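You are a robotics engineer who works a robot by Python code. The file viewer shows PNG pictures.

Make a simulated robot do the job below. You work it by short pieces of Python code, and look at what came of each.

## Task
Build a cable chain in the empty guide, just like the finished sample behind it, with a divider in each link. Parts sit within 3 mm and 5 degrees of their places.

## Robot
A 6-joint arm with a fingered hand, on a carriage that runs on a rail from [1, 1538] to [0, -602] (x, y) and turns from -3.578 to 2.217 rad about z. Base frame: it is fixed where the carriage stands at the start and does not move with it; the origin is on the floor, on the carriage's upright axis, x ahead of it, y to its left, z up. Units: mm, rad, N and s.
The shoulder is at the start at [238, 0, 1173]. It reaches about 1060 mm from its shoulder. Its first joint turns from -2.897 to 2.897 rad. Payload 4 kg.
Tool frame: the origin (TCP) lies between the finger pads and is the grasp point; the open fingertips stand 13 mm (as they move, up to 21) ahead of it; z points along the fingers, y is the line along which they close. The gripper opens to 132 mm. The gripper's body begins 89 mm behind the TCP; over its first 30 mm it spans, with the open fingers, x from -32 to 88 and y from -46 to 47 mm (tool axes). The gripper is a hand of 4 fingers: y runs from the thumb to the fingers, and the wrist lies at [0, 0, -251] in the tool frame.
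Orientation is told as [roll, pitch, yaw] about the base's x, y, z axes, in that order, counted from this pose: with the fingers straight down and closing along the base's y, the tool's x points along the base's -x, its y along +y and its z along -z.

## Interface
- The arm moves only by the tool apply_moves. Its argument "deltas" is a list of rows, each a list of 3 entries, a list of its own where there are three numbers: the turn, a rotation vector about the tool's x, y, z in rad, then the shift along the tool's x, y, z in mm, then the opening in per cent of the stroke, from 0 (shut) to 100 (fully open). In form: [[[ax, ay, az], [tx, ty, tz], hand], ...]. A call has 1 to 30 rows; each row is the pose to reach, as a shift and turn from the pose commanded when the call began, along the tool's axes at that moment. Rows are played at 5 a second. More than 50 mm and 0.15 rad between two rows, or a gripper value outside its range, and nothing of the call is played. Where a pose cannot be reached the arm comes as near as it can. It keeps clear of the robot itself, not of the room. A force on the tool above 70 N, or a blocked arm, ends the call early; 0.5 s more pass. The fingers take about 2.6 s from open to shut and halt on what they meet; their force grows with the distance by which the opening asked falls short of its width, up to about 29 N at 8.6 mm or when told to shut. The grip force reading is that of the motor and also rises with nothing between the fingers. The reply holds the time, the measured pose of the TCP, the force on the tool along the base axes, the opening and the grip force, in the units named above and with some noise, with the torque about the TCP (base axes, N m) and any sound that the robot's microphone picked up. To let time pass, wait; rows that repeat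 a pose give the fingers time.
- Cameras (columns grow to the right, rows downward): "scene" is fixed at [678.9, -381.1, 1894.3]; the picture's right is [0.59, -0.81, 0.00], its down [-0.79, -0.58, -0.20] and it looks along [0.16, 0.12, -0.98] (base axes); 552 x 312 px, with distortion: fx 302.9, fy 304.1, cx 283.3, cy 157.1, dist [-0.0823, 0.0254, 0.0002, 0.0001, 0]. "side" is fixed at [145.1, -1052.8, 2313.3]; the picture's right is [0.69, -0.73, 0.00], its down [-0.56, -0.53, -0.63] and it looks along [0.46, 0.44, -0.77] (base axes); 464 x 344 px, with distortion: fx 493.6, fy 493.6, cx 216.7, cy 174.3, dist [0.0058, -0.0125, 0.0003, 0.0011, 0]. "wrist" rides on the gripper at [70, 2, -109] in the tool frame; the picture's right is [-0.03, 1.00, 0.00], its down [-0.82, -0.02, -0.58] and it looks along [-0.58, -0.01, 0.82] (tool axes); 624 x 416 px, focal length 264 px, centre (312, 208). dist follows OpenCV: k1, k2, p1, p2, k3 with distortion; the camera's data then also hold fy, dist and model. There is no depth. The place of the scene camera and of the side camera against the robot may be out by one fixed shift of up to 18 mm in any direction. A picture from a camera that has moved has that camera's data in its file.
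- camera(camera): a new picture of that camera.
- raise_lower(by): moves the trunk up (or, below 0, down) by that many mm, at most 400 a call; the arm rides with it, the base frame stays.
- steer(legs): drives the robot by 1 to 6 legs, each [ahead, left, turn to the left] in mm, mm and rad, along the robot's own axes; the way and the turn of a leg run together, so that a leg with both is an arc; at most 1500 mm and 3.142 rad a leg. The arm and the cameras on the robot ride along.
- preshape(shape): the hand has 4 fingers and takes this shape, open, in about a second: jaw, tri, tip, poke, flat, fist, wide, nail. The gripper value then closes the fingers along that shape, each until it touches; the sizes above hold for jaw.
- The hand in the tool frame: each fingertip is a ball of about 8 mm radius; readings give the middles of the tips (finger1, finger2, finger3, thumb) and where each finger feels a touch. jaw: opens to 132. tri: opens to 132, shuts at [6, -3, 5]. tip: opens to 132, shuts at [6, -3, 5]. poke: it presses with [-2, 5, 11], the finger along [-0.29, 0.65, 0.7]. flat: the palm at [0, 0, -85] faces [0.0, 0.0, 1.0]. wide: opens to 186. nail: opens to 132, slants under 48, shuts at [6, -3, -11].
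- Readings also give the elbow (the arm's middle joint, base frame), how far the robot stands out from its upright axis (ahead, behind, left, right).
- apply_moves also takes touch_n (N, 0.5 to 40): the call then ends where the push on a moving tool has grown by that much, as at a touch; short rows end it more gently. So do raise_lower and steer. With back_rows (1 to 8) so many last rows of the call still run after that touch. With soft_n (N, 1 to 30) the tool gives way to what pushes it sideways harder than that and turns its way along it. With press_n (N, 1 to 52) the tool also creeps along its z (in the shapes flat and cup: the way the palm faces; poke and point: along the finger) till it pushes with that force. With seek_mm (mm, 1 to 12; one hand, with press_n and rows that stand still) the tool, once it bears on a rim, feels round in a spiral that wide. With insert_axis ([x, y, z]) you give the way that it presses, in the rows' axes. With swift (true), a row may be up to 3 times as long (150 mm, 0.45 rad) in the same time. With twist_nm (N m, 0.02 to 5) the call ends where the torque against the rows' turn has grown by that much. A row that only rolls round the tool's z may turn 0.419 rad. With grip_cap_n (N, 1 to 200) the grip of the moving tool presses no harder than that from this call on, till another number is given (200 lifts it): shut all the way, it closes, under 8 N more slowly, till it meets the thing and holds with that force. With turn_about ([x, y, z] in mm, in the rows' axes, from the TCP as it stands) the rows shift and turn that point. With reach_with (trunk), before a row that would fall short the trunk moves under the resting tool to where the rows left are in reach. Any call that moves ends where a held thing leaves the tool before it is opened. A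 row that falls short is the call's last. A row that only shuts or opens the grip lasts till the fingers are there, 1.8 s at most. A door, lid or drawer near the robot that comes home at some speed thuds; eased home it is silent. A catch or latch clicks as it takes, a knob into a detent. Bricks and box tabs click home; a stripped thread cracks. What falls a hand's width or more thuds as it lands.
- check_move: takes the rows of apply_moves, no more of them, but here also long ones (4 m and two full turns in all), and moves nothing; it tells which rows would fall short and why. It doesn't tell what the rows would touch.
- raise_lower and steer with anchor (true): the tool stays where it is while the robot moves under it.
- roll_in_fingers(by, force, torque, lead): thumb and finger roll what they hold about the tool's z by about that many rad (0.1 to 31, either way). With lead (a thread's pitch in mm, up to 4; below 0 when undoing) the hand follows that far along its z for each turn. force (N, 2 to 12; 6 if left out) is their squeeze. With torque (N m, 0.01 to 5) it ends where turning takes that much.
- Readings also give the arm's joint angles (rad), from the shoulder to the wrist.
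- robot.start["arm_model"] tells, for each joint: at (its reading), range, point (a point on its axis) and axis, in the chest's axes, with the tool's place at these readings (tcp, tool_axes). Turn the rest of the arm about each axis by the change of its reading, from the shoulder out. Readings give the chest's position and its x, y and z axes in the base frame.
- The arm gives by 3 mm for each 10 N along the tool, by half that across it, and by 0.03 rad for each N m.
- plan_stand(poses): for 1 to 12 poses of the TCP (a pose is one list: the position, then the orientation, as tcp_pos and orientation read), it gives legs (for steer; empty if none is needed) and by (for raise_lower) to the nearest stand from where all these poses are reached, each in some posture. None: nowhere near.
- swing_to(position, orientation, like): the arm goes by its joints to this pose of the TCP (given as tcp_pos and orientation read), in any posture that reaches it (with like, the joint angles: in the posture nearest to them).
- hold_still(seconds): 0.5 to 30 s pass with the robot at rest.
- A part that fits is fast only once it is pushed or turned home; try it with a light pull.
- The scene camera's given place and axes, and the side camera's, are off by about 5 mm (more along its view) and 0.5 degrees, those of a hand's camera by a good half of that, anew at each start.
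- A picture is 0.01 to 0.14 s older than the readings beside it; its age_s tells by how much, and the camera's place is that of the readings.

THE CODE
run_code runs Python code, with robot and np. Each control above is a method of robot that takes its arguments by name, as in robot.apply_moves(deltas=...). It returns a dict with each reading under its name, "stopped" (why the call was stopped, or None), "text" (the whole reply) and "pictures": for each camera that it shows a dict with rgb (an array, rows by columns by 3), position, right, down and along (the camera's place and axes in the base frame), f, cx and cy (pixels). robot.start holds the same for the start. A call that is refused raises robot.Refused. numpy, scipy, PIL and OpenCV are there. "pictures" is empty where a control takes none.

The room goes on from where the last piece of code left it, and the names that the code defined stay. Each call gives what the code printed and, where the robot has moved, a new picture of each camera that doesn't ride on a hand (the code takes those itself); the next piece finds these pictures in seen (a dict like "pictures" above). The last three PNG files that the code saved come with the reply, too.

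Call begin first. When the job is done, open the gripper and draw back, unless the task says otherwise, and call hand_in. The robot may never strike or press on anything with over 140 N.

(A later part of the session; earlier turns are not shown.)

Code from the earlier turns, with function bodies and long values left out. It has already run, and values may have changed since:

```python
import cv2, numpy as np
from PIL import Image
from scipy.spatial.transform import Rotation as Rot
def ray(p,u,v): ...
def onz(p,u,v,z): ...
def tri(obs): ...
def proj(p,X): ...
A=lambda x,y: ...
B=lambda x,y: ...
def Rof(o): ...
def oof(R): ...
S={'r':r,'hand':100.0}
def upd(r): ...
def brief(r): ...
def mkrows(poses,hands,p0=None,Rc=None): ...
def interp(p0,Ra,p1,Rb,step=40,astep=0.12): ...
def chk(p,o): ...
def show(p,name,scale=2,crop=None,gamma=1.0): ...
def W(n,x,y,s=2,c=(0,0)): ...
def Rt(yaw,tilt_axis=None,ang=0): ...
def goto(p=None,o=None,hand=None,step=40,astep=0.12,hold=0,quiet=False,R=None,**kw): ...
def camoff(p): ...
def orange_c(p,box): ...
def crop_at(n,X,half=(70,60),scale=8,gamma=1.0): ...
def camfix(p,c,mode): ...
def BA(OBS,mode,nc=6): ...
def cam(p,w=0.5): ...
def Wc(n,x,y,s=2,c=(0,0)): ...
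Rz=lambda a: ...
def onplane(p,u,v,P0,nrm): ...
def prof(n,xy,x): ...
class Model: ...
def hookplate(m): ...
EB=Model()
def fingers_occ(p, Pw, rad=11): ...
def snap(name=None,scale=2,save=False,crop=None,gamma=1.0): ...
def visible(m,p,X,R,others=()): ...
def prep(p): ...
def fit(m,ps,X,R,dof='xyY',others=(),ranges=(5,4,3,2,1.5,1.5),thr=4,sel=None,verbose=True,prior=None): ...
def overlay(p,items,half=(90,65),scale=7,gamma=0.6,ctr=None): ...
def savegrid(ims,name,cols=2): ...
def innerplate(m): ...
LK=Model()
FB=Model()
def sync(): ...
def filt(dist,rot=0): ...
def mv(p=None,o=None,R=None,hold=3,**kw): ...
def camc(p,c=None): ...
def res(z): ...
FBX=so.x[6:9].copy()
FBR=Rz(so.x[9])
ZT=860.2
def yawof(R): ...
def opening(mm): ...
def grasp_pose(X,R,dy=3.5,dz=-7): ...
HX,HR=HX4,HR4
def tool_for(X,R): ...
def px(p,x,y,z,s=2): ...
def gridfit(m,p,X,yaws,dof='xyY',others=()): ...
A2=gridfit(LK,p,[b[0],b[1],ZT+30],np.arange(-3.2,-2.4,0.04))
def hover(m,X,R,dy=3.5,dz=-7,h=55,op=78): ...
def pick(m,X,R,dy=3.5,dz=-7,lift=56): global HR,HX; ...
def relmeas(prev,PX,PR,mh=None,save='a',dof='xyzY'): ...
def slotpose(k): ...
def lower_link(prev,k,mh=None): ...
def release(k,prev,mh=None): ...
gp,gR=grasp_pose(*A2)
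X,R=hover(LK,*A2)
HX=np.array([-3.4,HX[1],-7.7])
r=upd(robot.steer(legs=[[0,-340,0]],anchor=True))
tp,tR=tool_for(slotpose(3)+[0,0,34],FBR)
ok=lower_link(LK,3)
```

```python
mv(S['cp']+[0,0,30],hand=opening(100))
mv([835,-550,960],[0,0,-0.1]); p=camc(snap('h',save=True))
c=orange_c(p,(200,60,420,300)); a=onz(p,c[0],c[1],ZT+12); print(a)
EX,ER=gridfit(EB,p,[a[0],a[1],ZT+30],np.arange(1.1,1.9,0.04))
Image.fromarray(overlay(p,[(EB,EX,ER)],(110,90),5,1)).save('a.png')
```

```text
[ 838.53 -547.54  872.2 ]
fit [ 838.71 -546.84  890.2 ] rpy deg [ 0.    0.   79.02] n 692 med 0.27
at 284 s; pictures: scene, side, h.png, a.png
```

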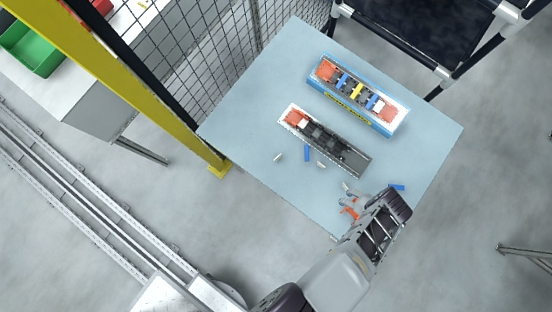

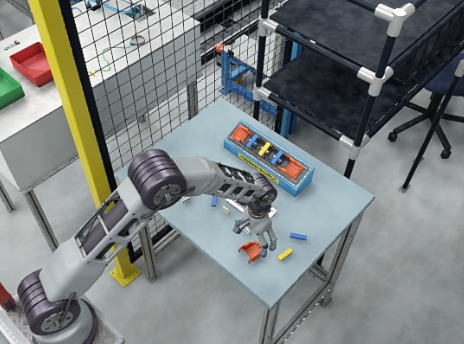

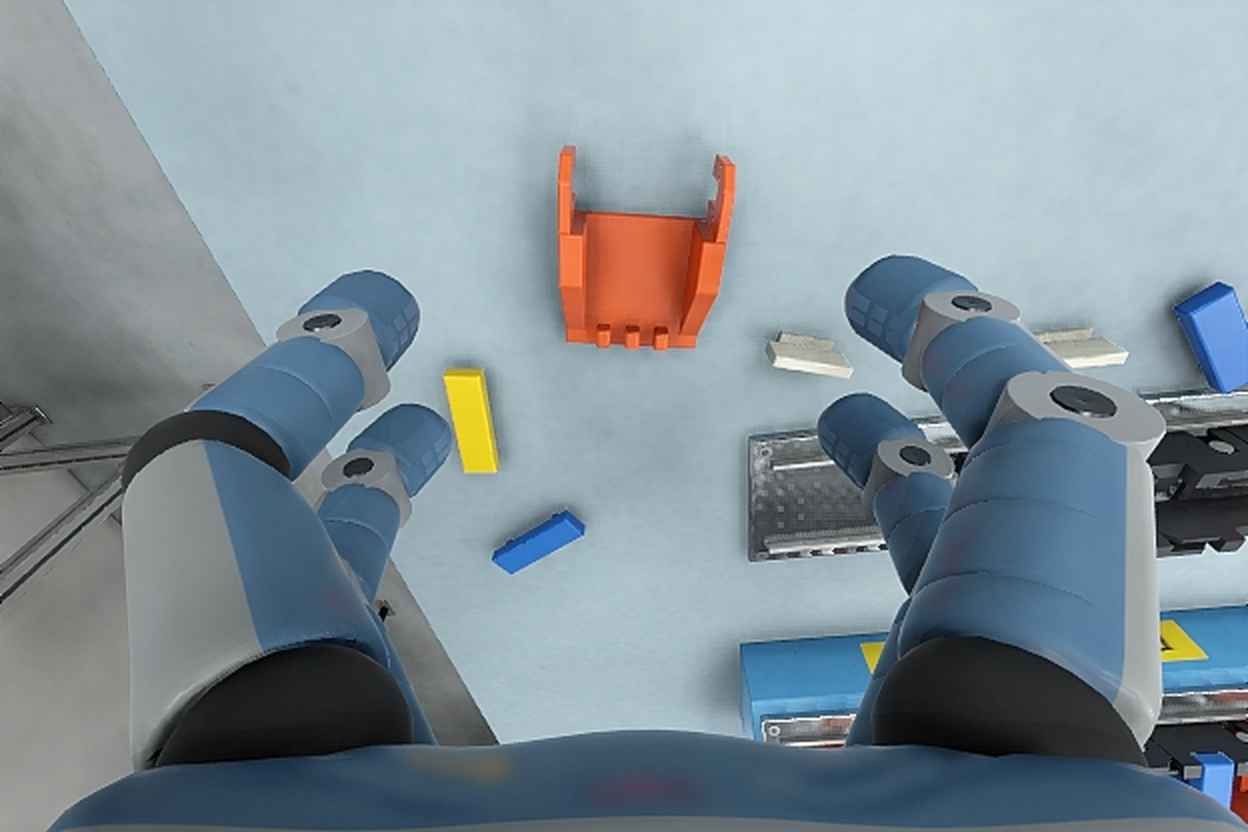

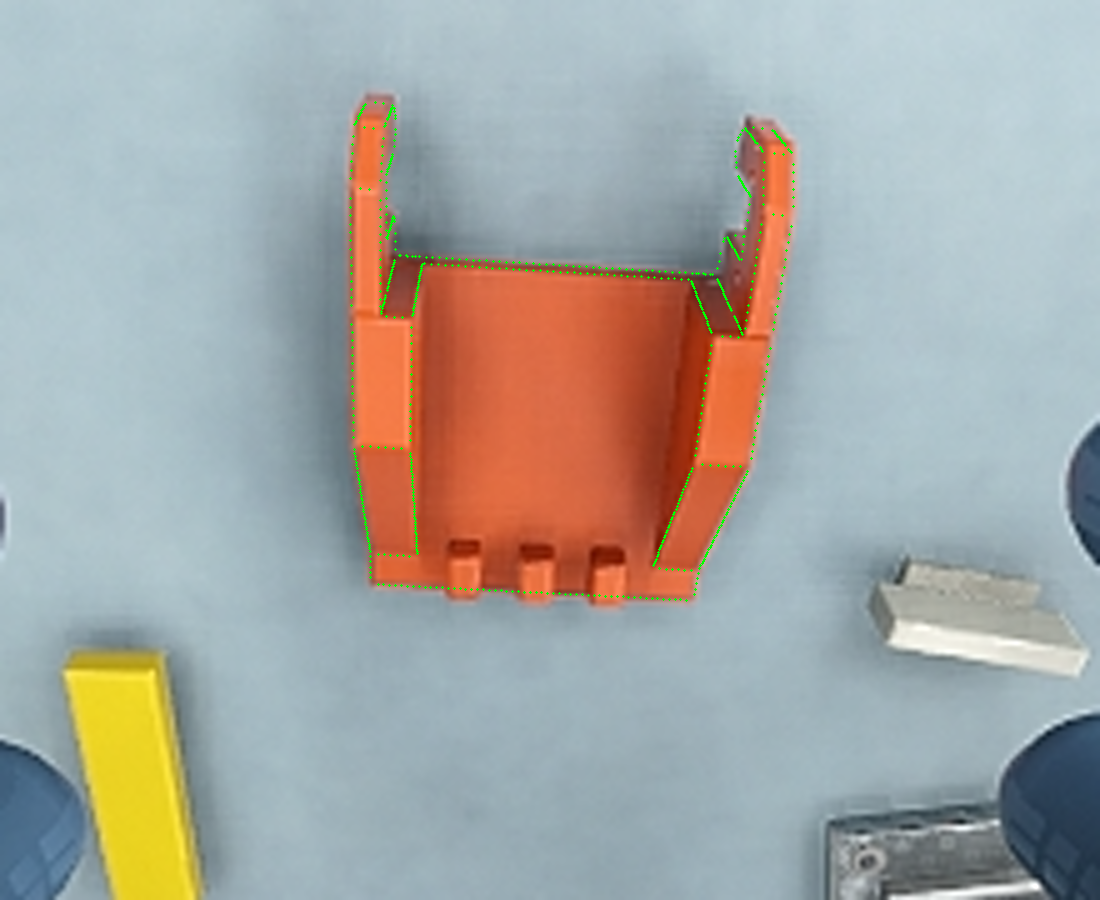

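```python
Rx=lambda a: Rot.from_rotvec([a,0,0]).as_matrix()
Ry=lambda a: Rot.from_rotvec([0,a,0]).as_matrix()
_gp=grasp_pose
def grasp_pose(X,R,dy=None,dz=None):
    Rg=R@Rx(0.18)@Rof([0,0,-np.pi/2]); return X+R@[0,12.0,-8.9]-Rg@[0,0,5],Rg
X,R=hover(EB,EX,ER,h=48)
if np.linalg.norm((X-EX)[:2])<3: pick(EB,X,R)
grasp_pose=_gp
```

```text
fit [ 837.64 -546.47  891.11] rpy deg [ 0.   0.  79.1] n 683 med 0.26
moved [-1.07  0.37  0.91] 0.07627839204479336
t 290.5 p [827.4, -543.9, 885.6] o [-0.001, 0.185, -0.187] F [0.0, -0.7, -0.4] M [0.0, -0.01, 0.0] w 49.2 ff 20.1 stop None
   > mean force: [-0.02, -0.18, 0.09]
   > touch: [[18.2, 29.1, 5.1], [-17.0, 27.7, 5.1], [-18.5, -28.0, 4.7], [17.6, -27.1, 5.0]]
   > joints allow a turn about the tool's z of: [4.538, -1.222]
fit [ 837.45 -545.56  948.22] rpy deg [-0.06  0.23 78.56] n 624 med 0.31
fit [ 837.38 -545.59  948.33] rpy deg [ 0.07  0.02 78.44] n 616 med 0.32
expected [-10.2   -0.02  -5.93]
in hand [-9.28  0.51 -7.98]
at 293 s; pictures: scene, side, a.png, b.png
```

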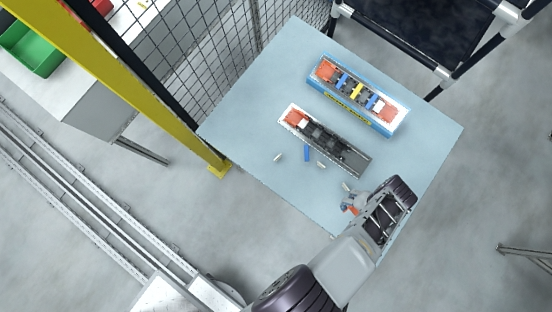

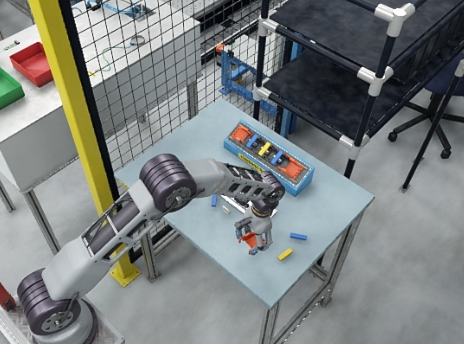

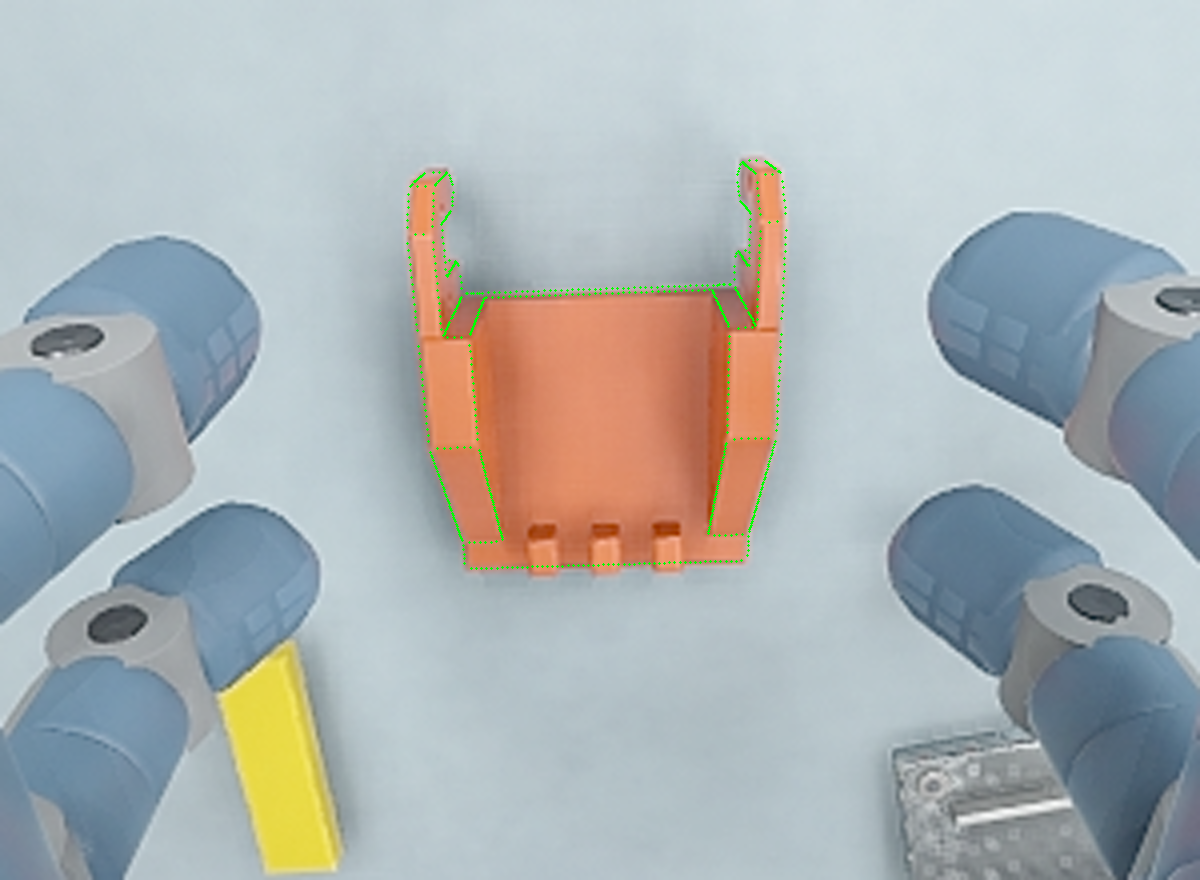

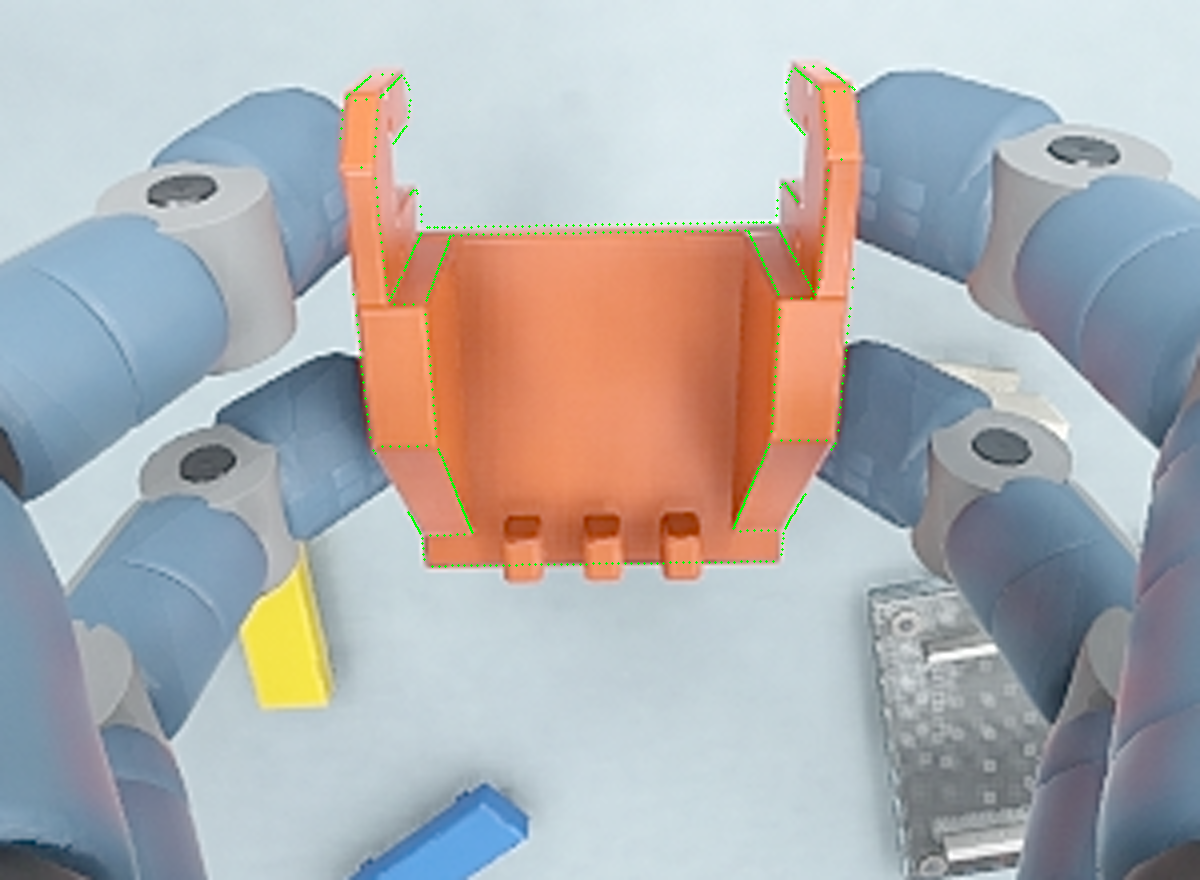

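```python
mv(S['cp']+[0,0,20])
tp,tR=tool_for(slotpose(4)+[0,0,70],FBR); mv(tp,R=tR,step=30)
tp,tR=tool_for(slotpose(4)+[0,0,34],FBR); mv(tp,R=tR,step=8,quiet=False)
rel,dy=relmeas(LK,slotpose(3),FBR,mh=EB)
```

```text
t 298.6 p [979.2, -433.1, 923.6] o [0.005, 0.179, -1.564] F [-0.3, -0.7, -0.2] M [0.05, 0.01, 0.0] w 49.2 ff 19.7 stop None
   > mean force: [-0.03, 0.07, -0.17]
   > touch: [[18.3, 29.1, 5.2], [-17.7, 27.9, 5.1], [-17.4, -27.9, 3.7], [18.1, -26.2, 5.1]]
   > joints allow a turn about the tool's z of: [3.142, -2.618]
held [ 978.84 -442.73  929.99] [-0.1  -0.16 -0.47] prev [ 980.63 -381.95  895.05] -0.15 rel [ -1.62 -60.79  34.94] -0.32 in hand [-9.3   0.32 -8.18]
at 299 s; pictures: scene, side, a.png
```

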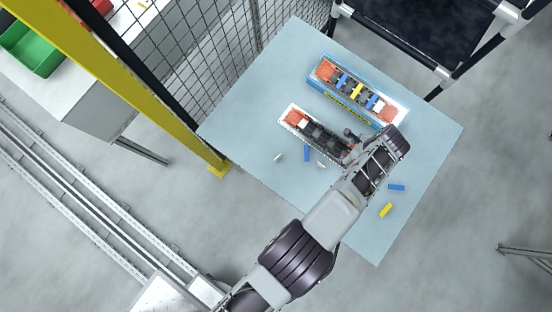

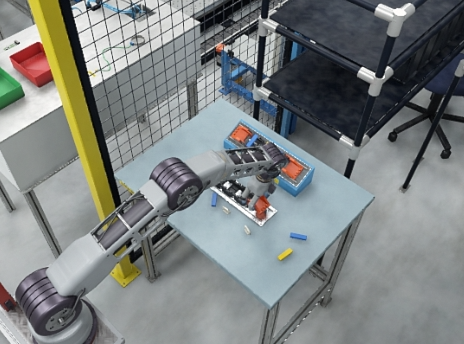

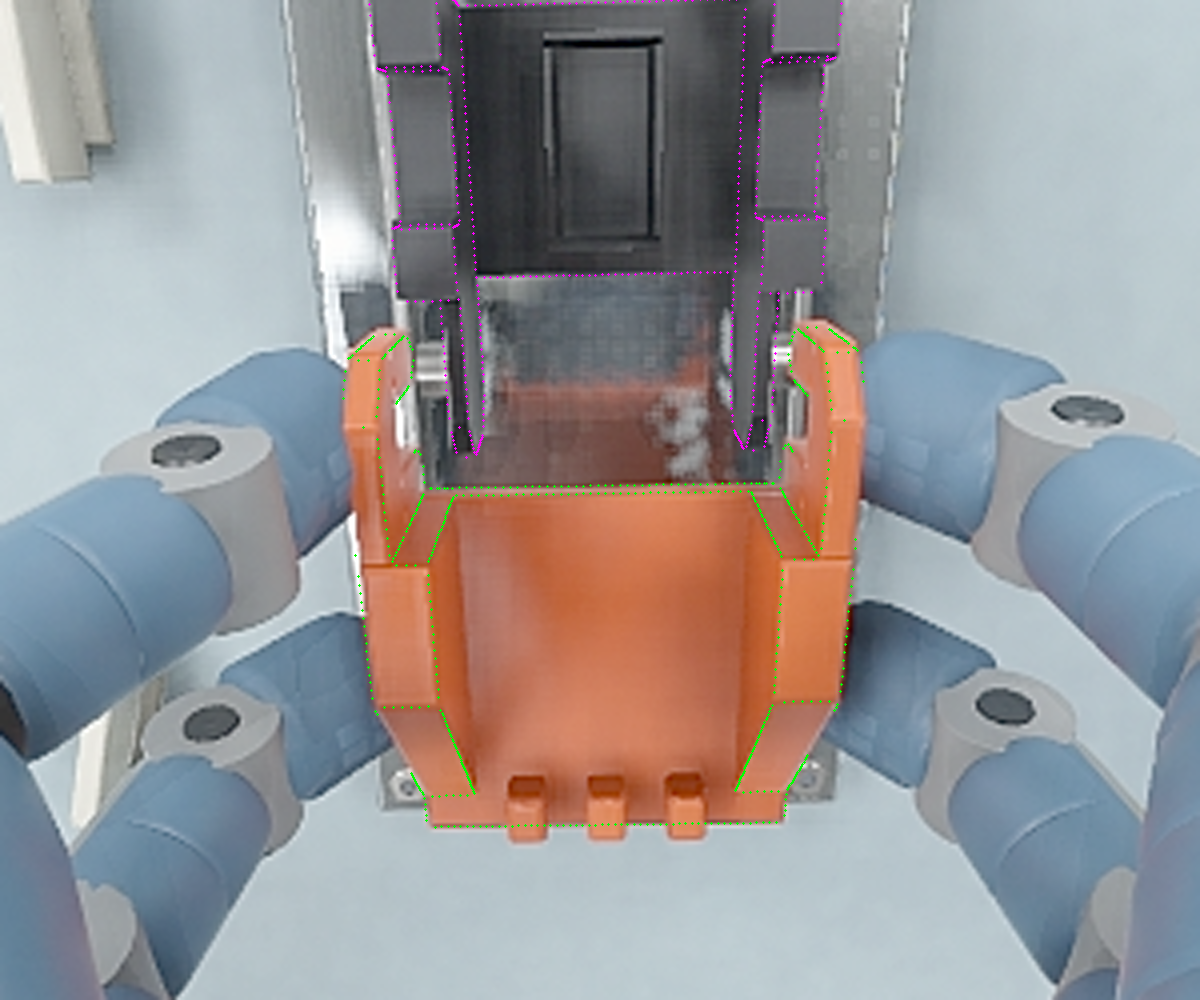

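```python
goto(S['cp']+[1.4,0.5,0],quiet=True,hold=3)
rel,dy=relmeas(LK,slotpose(3),FBR,mh=EB,save=None)
if abs(rel[0])<0.7 and abs(rel[1]+60.2)<1:
    ok=lower_link(LK,4,EB); print(ok)
    if ok: release(4,LK,EB)
```

```text
held [ 980.22 -442.16  930.12] [-0.1  -0.16 -0.41] prev [ 979.81 -382.22  900.26] -1.08 rel [  1.54 -59.92  29.86] 0.66 in hand [-9.2  0.3 -8.3]
at 300 s; pictures: scene, side
```

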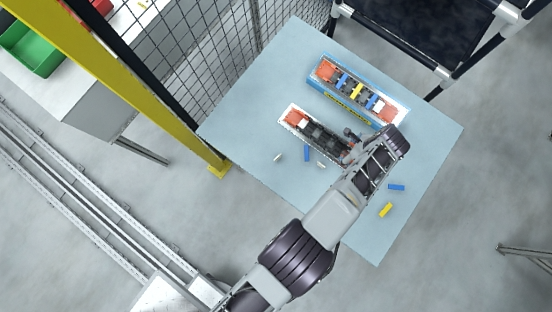

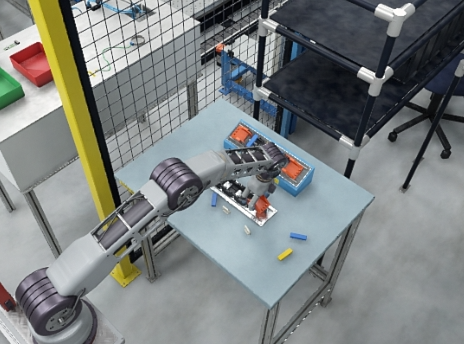

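```python
def relmeas(prev,PX,PR,mh=None,save='a',dof='xyzY'):
    mh=LK if mh is None else mh
    p=camc(snap('h')); X,R=fit(mh,p,S['cp']+S['cR']@HX,S['cR']@HR,dof,ranges=(2,1.5,1.5),verbose=False)
    X2,R2=fit(prev,p,PX,PR,'xy',others=[(mh,X,R)],ranges=(4,3,2),verbose=False); X2,R2=fit(prev,p,X2,R2,'xyzY',others=[(mh,X,R)],ranges=(2,1.5,1.5),verbose=False)
    rel=R2.T@(X-X2); dy=yawof(R2.T@R)
    print('held',X,np.degrees(Rot.from_matrix(R).as_euler('xyz')),'prev',X2,round(np.degrees(yawof(R2)),2),'rel',rel,round(np.degrees(dy),2),'in hand',S['cR'].T@(X-S['cp']))
    if save: Image.fromarray(overlay(p,[(mh,X,R),(prev,X2,R2)],(150,125),4,ctr=X+[0,25,0])).save(save+'.png')
    return rel,dy
rel,dy=relmeas(LK,np.array([980.6,-382,895.2]),FBR,mh=EB)
```

```text
held [ 980.23 -442.15  930.13] [-0.1  -0.16 -0.42] prev [ 980.72 -382.31  895.2 ] -0.13 rel [ -0.36 -59.84  34.93] -0.29 in hand [-9.19  0.31 -8.31]
at 300 s; pictures: a.png
```

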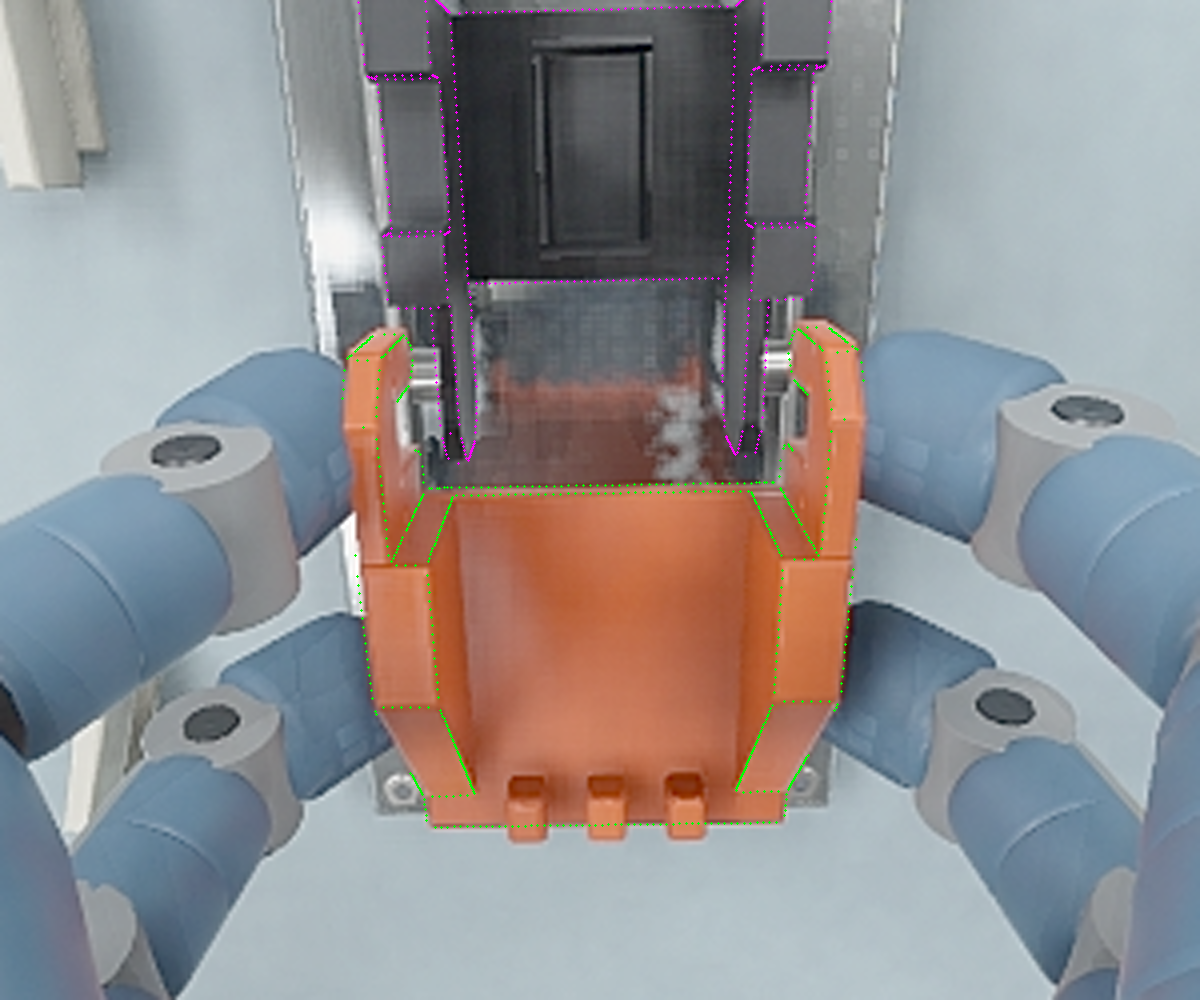

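```python
ok=lower_link(LK,4,EB); print(ok)
if ok: release(4,LK,EB)
```

```text
t 301.5 p [980.5, -432.5, 909.8] o [0.007, 0.18, -1.564] F [0.1, -1.1, -0.5] M [0.0, 0.0, 0.03] w 49.2 ff 20.5 stop None
   > mean force: [0.24, 0.53, -0.46]
   > touch: [[17.7, 29.0, 4.8], [-18.1, 28.0, 5.2], [-18.6, -28.0, 5.3], [18.3, -26.9, 4.8]]
   > joints allow a turn about the tool's z of: [3.142, -2.618]
held [ 980.25 -441.66  916.2 ] [-0.1  -0.16 -0.29] prev [ 978.45 -382.21  893.71] -0.29 rel [  2.1  -59.44  22.49] 0.0 in hand [-8.7   0.33 -8.29]
t 305.2 p [979.3, -431.9, 892.3] o [0.006, 0.18, -1.565] F [0.6, 0.3, 0.2] M [0.03, 0.04, 0.0] w 49.2 ff 19.9 stop stopped in row 16: the force on the tool changed by as much as was asked; the commanded pose now lies on the row's line, as far along as the tool got
   > touch: [[17.6, 29.1, 5.5], [-17.7, 27.9, 5.0], [-18.0, -27.9, 5.9], [18.5, -26.9, 5.3]]
   > joints allow a turn about the tool's z of: [3.142, -2.618]
   > stopped in row 16: the force on the tool changed by as much as was asked; the commanded pose now lies on the row's line, as far along as the tool got
held [ 979.67 -442.85  898.17] [-0.14 -0.37 -0.86] prev [ 980.43 -382.73  896.61] -0.45 rel [ -0.29 -60.13   1.56] -0.41 in hand [-9.73  0.36 -7.73]
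False
at 305 s; pictures: scene, side, a.png
```

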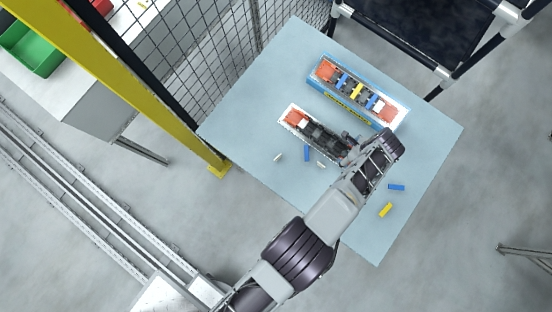

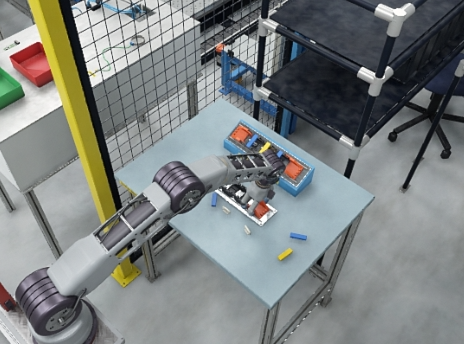

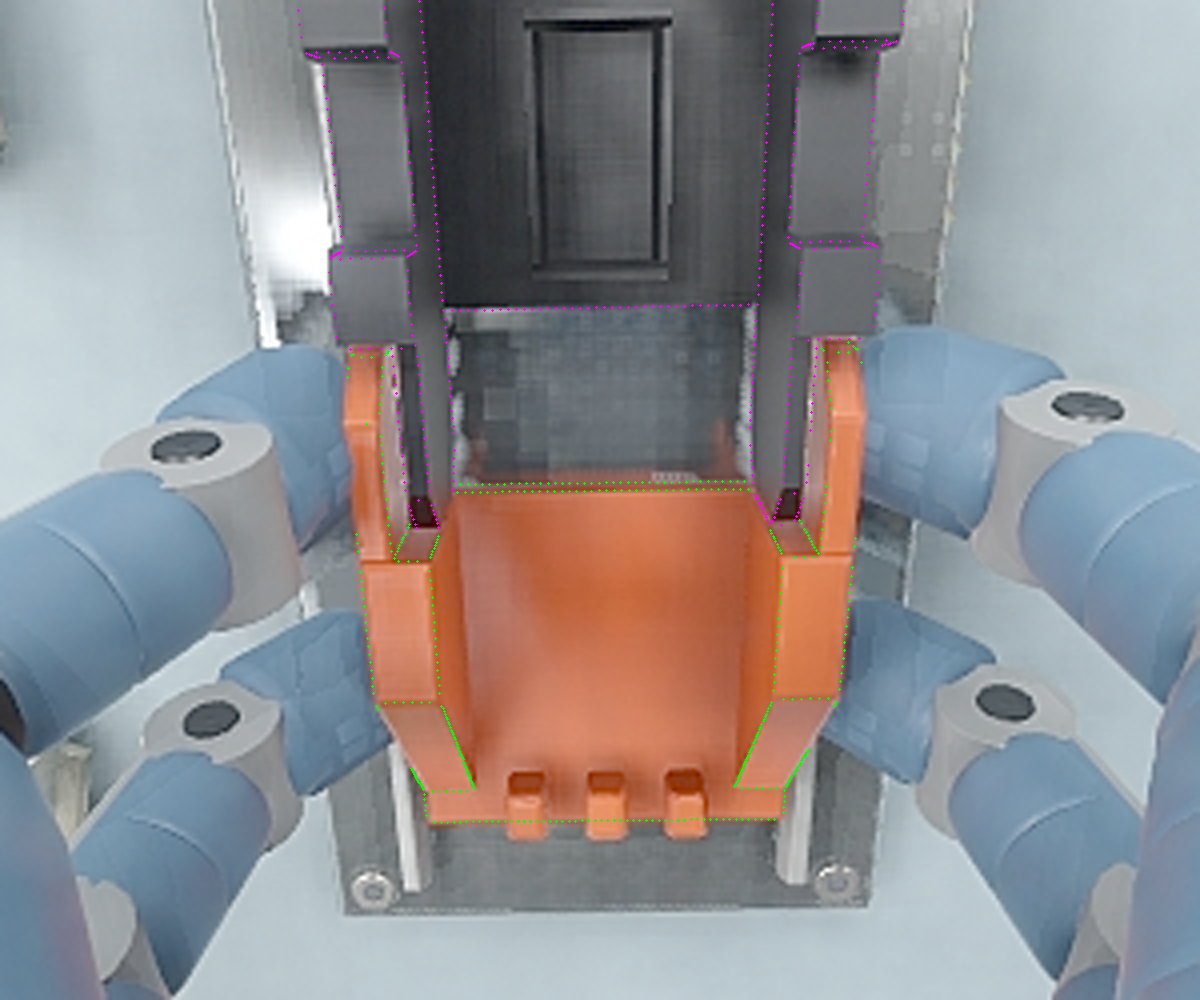

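```python
for i in range(3):
    r=goto(S['cp']+[0,0,-1.3],step=1,hold=3)
    if r['mean force'][2]>5: break
rel,dy=relmeas(LK,np.array([980.4,-382.7,894.6]),FBR,mh=EB)
```

```text
t 306.2 p [979.7, -431.8, 892.1] o [0.006, 0.18, -1.565] F [-0.7, 0.0, 3.9] M [0.04, 0.09, 0.02] w 49.2 ff 20.4 stop None
   > mean force: [-0.88, -0.35, 3.41]
   > touch: [[18.1, 29.3, 5.0], [-18.1, 28.2, 5.1], [-19.1, -28.6, 4.6], [17.8, -27.4, 4.7]]
   > joints allow a turn about the tool's z of: [3.142, -2.618]
t 307.3 p [979.7, -431.8, 892.1] o [0.006, 0.18, -1.565] F [-0.7, -0.7, 4.8] M [0.01, 0.06, -0.01] w 49.2 ff 19.8 stop None
   > mean force: [-0.9, -0.21, 3.95]
   > touch: [[17.6, 28.8, 5.2], [-17.2, 28.3, 4.4], [-18.0, -28.3, 5.1], [17.8, -26.8, 4.6]]
   > joints allow a turn about the tool's z of: [3.142, -2.618]
t 308.4 p [979.8, -431.8, 891.8] o [0.006, 0.18, -1.565] F [-1.9, -0.1, 7.7] M [0.0, 0.11, 0.02] w 49.5 ff 19.8 stop None
   > mean force: [-1.35, 0.82, 8.29]
   > touch: [[17.7, 30.0, 5.4], [-17.6, 29.1, 4.7], [-18.1, -29.0, 4.8], [18.2, -26.5, 5.2]]
   > joints allow a turn about the tool's z of: [3.142, -2.618]
held [ 979.54 -442.96  894.58] [-0.14 -0.37 -0.72] prev [ 979.95 -382.87  893.02] -0.44 rel [  0.06 -60.09   1.56] -0.27 in hand [-9.78  0.23 -8.06]
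at 308 s; pictures: scene, side, a.png
```

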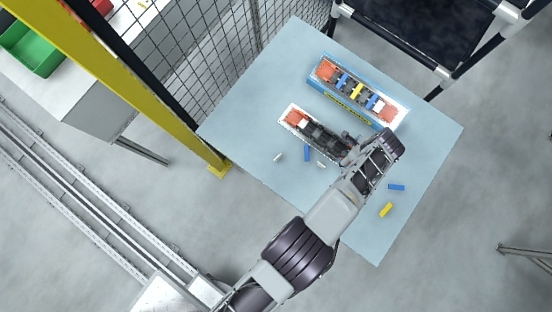

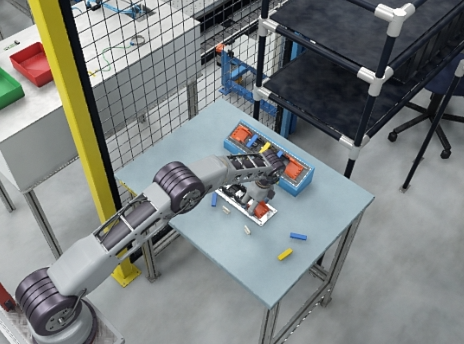

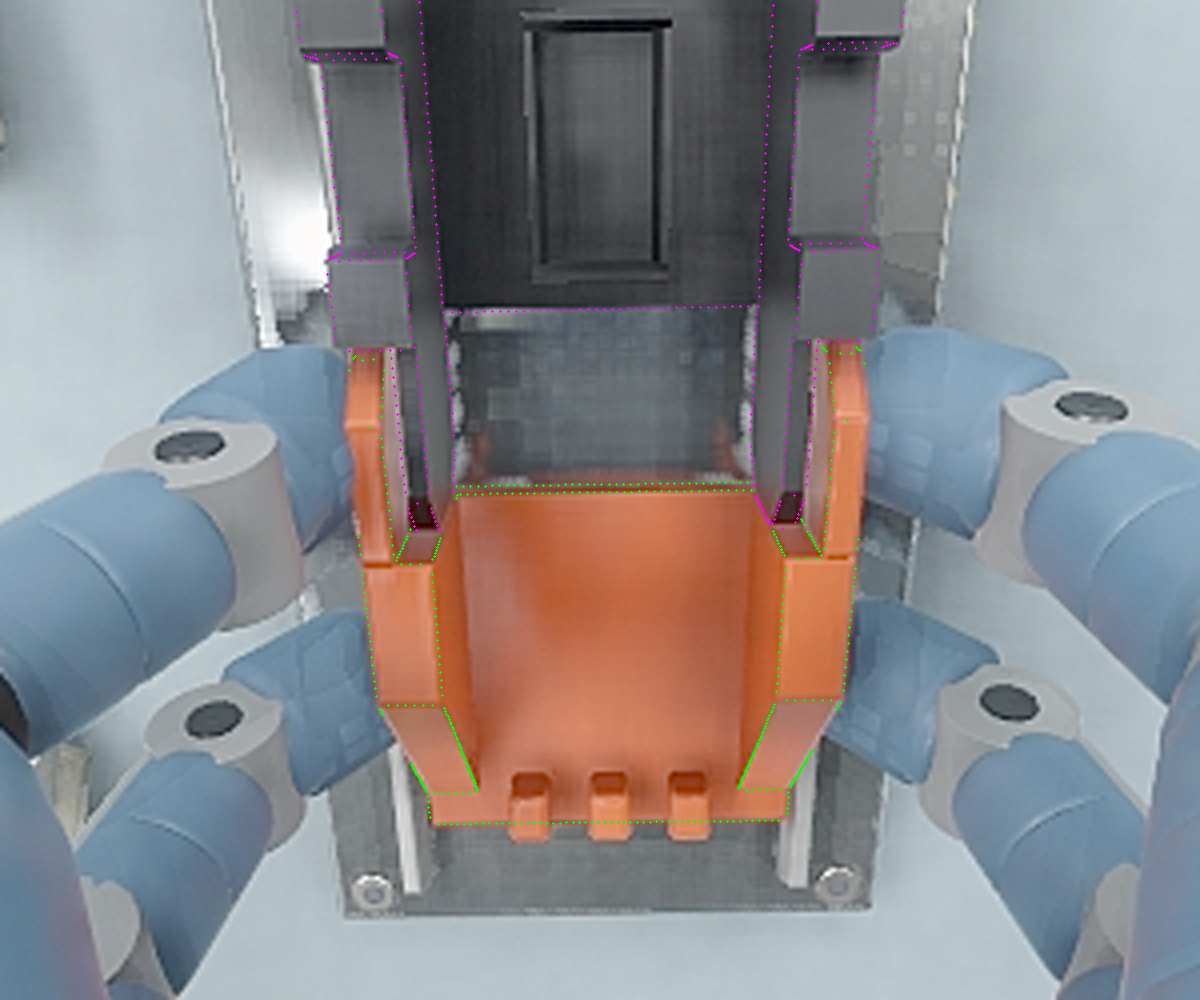

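```python
goto(S['cp']+[0,0,3.3],step=1.5,hold=1,quiet=True)
r=goto(hand=opening(58),hold=2,quiet=True); r=goto(hand=opening(72),hold=2)
mv(S['cp']+[0,0,50],step=10)
mv([930,-400,950],[0,0,0],hand=100); p=camc(snap('e1'))
its=[]
for k,m in [(2,LK),(3,LK),(4,EB)]:
    oth=[(mm,slotpose(kk),FBR) for kk,mm in [(1,LK),(2,LK),(3,LK),(4,EB)] if kk!=k]
    X,R=fit(m,p,slotpose(k),FBR,'xy',others=oth,ranges=(3,2),verbose=False); its.append((m,)+fit(m,p,X,R,'xyzY',others=oth,ranges=(2,1.5,1.5)))
Image.fromarray(overlay(p,its,(160,80),4,ctr=slotpose(3)+[0,-10,-15])).save('a.png')
```

```text
t 312.1 p [979.8, -429.8, 889.4] o [0.007, 0.18, -1.563] F [-0.6, -0.6, 1.4] M [0.0, 0.04, -0.02] w 70.8 ff 0.1 stop None
   > mean force: [-0.04, -0.08, 0.0]
   > joints allow a turn about the tool's z of: [3.142, -2.618]
fit [ 979.54 -323.02  898.1 ] rpy deg [ 0.   0.  -0.7] n 551 med 0.31
fit [ 979.42 -383.3   898.26] rpy deg [ 0.    0.   -0.73] n 682 med 0.25
fit [ 977.62 -443.23  899.35] rpy deg [ 0.    0.   -1.54] n 666 med 0.25
at 317 s; pictures: scene, side, a.png
```

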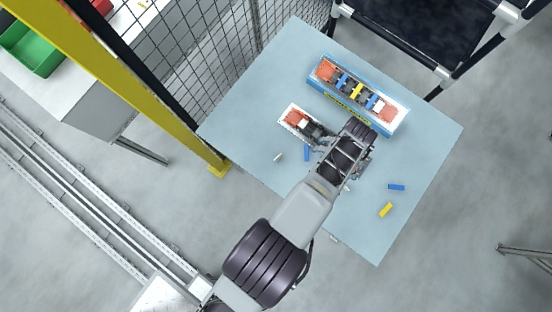

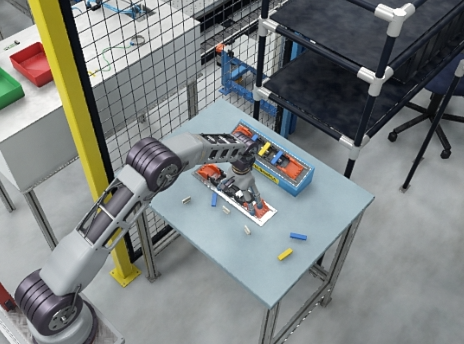

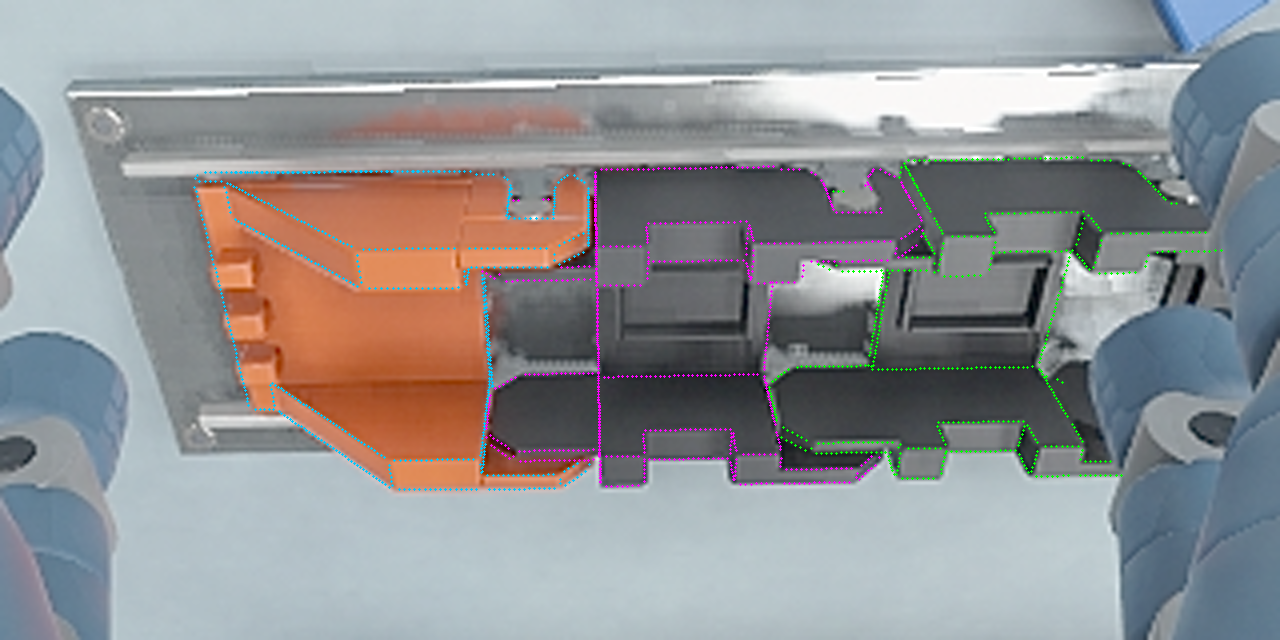

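```python
mv([790,-400,930],[0,0,0],hand=opening(28),hold=8); p=camc(snap('f28')); print(S['r']['fingertips'],S['r']['grip_width'])
im=cv2.resize(p['rgb'][100:320,300:550],None,fx=5,fy=5,interpolation=cv2.INTER_CUBIC)
for t in p['tips']:
    X=p['cp']+p['cR']@t; u,v=proj(p,X)[0]; d=(X-p['position'])@p['along']
    cv2.circle(im,(int((u-300+.5)*5),int((v-100+.5)*5)),int(8/d*264*5),(255,0,0),1)
Image.fromarray(im).save('a.png')
```

```text
[[19.1, 20.5, 5.5], [-18.4, 21.7, 4.9], [-17.5, -20.9, 5.6], [18.7, -21.7, 5.5]] 26.9
at 320 s; pictures: scene, side, a.png
```

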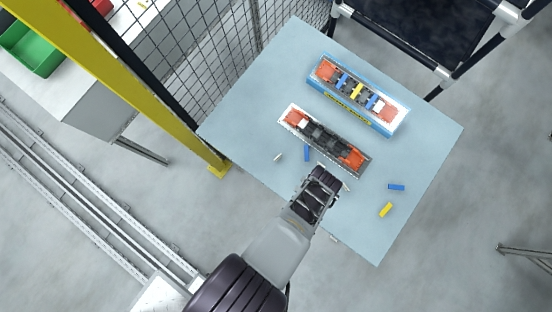

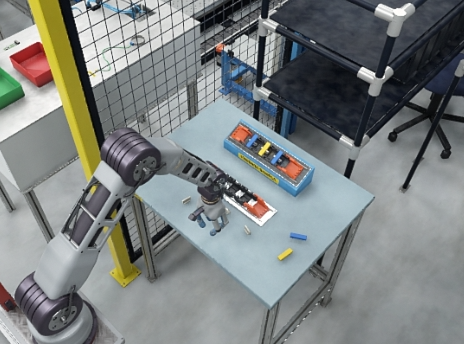

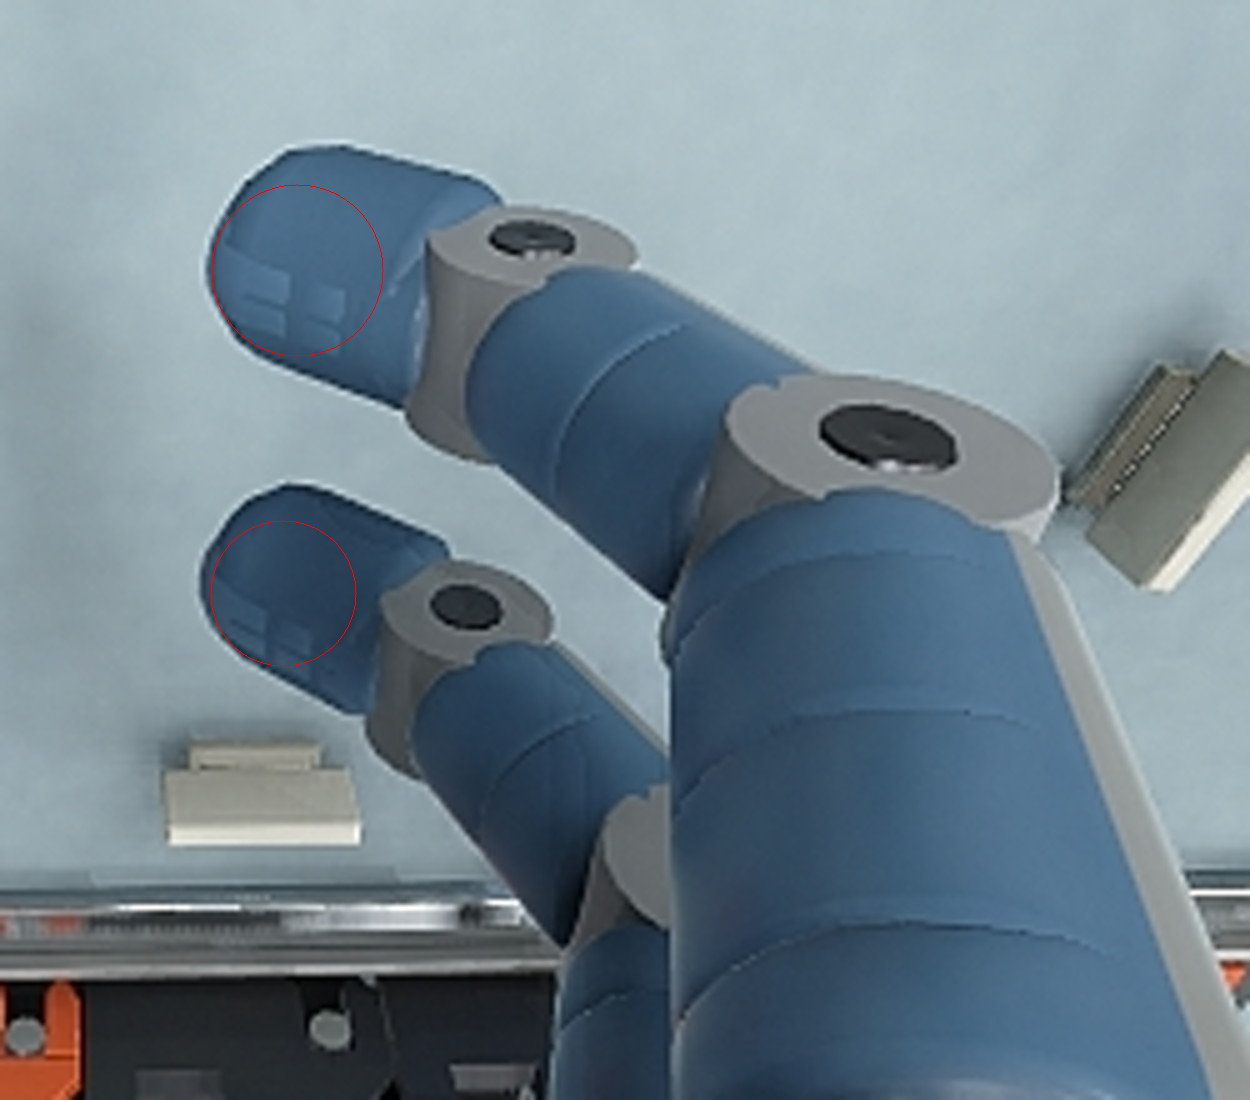

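```python
def tray(p,x,y):
    o,r=ray(p,300+(x+.5)/5-.5,100+(y+.5)/5-.5); return p['cR'].T@(o-p['cp']),p['cR'].T@r
def two(a,b):
    o1,r1=tray(p,*a);o2,r2=tray(p,*b);o2=o2+[36,0,0]
    A=np.zeros((3,3));bb=np.zeros(3)
    for o,r in((o1,r1),(o2,r2)): M=np.eye(3)-np.outer(r,r);A+=M;bb+=M@o
    return np.linalg.solve(A,bb)
c1=two((532,238),(466,606));print('cap',c1)
def onx(xy,x): o,r=tray(p,*xy); return o+r*(x-o[0])/r[0]
print('disc edge',onx((428,240),c1[0]-.5),onx((637,262),c1[0]-.5),'2nd cap',onx((888,436),c1[0]+1.5),onx((728,420),c1[0]+1),onx((1060,485),c1[0]+1))
print('tip far corner',two((335,146),(297,483)),'back',two((475,176),(440,540)),'low',two((403,408),(360,714)))
```

```text
cap [ 29.42  35.15 -12.54]
disc edge [ 28.92  27.46 -11.12] [ 28.92  41.75 -16.29] 2nd cap [ 30.92  45.28 -44.5 ] [ 30.42  37.74 -41.47] [ 30.42  52.23 -49.07]
tip far corner [29.79 23.1   8.03] back [31.43 33.42 -4.71] low [12.68 27.9  -9.04]
at 320 s; pictures: none, as the robot has not moved
```

```python
mv([912,-184,930],[0,0,-0.006]); p=camc(snap('h')); X2,R2=fit(FB,p,FBX,FBR,'xy',ranges=(4,3,2)); X2,R2=fit(FB,p,X2,R2,'xyzY',ranges=(2,1.5,1.5))
goto([914,-184,X2[2]-7],step=5,touch_n=3,quiet=True)
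for x in np.arange(919,930,1.0):
    r=goto([x,-184,X2[2]-7],step=1,hold=2,quiet=True); print(x,round(X2[0]-28.2-x-18,1),r['mean force'],r.get('touch'),r['fingertips'][2])
    if abs(r['mean force'][0])>2.5: break
goto([912,-184,X2[2]-7],quiet=True); mv([912,-184,935],step=10)
```

```text
fit [ 979.2  -202.37  895.77] rpy deg [ 0.    0.   -0.34] n 371 med 0.22
fit [ 978.48 -202.47  896.81] rpy deg [ 0.    0.   -0.15] n 368 med 0.18
919.0 13.3 [0.49, -0.37, -0.54] None [-17.7, -21.3, 5.2]
920.0 12.3 [-0.13, 0.06, -0.15] None [-17.7, -21.3, 5.2]
921.0 11.3 [-0.47, -0.2, -0.67] None [-17.7, -21.3, 5.2]
922.0 10.3 [0.1, 0.51, 0.09] None [-17.7, -21.3, 5.2]
923.0 9.3 [0.29, -0.18, 0.21] None [-17.7, -21.3, 5.2]
924.0 8.3 [0.29, -0.03, -0.33] None [-17.7, -21.3, 5.2]
925.0 7.3 [-0.31, -0.02, 0.32] None [-17.7, -21.3, 5.2]
926.0 6.3 [0.46, 0.0, 0.32] None [-17.7, -21.3, 5.2]
927.0 5.3 [-2.01, 0.68, 0.11] [None, None, [-26.0, -36.2, -8.2], None] [-17.7, -21.3, 5.2]
928.0 4.3 [-3.93, -0.12, 1.04] [None, None, [-25.1, -35.5, -8.6], None] [-17.7, -21.3, 5.2]
at 335 s; pictures: scene, side
```

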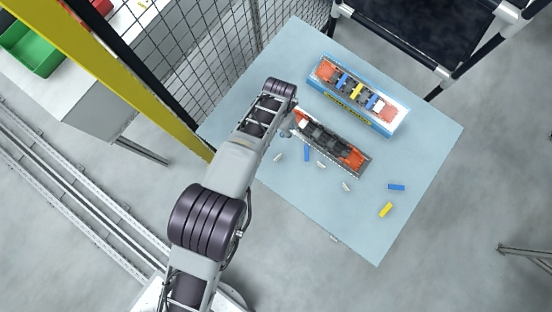

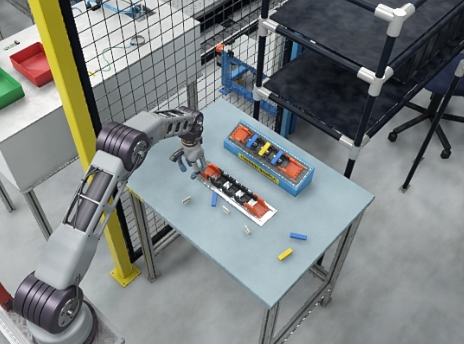

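```python
mv([860,-350,1000],[0,0,-1.6],hand=opening(60)); mv(None,[0,0,-3.1])
r=upd(robot.raise_lower(by=-280,anchor=True)); sync(); print(r['text'])
TILT=np.radians(38)
def pinch_pose(X,R,dz,tilt=TILT,off=0.0):
    "object frame: closing along its y; hand leans to its -x; rear pair at (off,0,dz)"
    Rg=R@Ry(-tilt)@Rof([0,0,np.pi]); return X+R@[off,0,dz]-Rg@[-18,0,5],Rg
for X,R in [(np.array([899,-369,878.2]),Rz(0)),(slotpose(1)-[0,0,9],FBR),(slotpose(3)-[0,0,9],FBR)]:
    gp,gR=pinch_pose(X,R,-2.8); print(gp,oof(gR)); chk(gp+[0,0,50],oof(gR)); chk(gp,oof(gR))
```

```text
clock: 346.2
tcp_pos: [860.0, -349.9, 999.4]
orientation: [0.0, 0.0, -3.105]
contact_force: [-0.6, 0.7, 0.2]
moment: [-0.01, 0.02, 0.01]
grip_width: 59.5
finger_force: 0.0
shape: jaw
fingertips: [[17.8, 38.5, 4.6], [-18.2, 38.0, 5.4], [-18.1, -37.1, 4.7], [18.8, -36.9, 5.2]]
joint angles: [-0.052, 0.302, 0.0, 1.466, 0.0, 1.372, 1.585]
elbow: [483.1, -371.2, 1286.2]
trunk travel left (down, up): [-208.0, 420.0]
robot x, y, heading: [3.5, -380.5, 0.0]
stands out: [956.0, 300.0, 2147.0, 453.0]
chest position: [319.5, -379.4, 892.9]
chest axes: [[1.0, 0.0, 0.0], [0.0, 1.0, 0.0], [0.0, 0.0, 1.0]]
[ 910.11 -369.    890.42] [0.   0.66 3.14]
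every row is in reach
fingertips at the last pose, as now bent (base frame): [[928.0, -408.0, 947.0], [900.0, -408.0, 925.0], [899.0, -332.0, 925.0], [929.0, -332.0, 948.0]]
every row is in reach
fingertips at the last pose, as now bent (base frame): [[928.0, -408.0, 897.0], [900.0, -408.0, 875.0], [899.0, -332.0, 875.0], [928.0, -332.0, 898.0]]
[ 990.74 -262.12  899.  ] [-0.    0.66  3.14]
every row is in reach
fingertips at the last pose, as now bent (base frame): [[1008.0, -301.0, 956.0], [980.0, -301.0, 934.0], [980.0, -225.0, 934.0], [1009.0, -225.0, 957.0]]
every row is in reach
fingertips at the last pose, as now bent (base frame): [[1008.0, -301.0, 906.0], [980.0, -301.0, 884.0], [980.0, -225.0, 884.0], [1009.0, -225.0, 907.0]]
[ 990.04 -382.12  899.  ] [-0.    0.66  3.14]
every row is in reach
fingertips at the last pose, as now bent (base frame): [[1008.0, -421.0, 956.0], [979.0, -421.0, 934.0], [980.0, -345.0, 934.0], [1009.0, -345.0, 957.0]]
every row is in reach
fingertips at the last pose, as now bent (base frame): [[1008.0, -421.0, 906.0], [979.0, -421.0, 884.0], [979.0, -345.0, 884.0], [1009.0, -345.0, 907.0]]
at 346 s; pictures: scene, side
```

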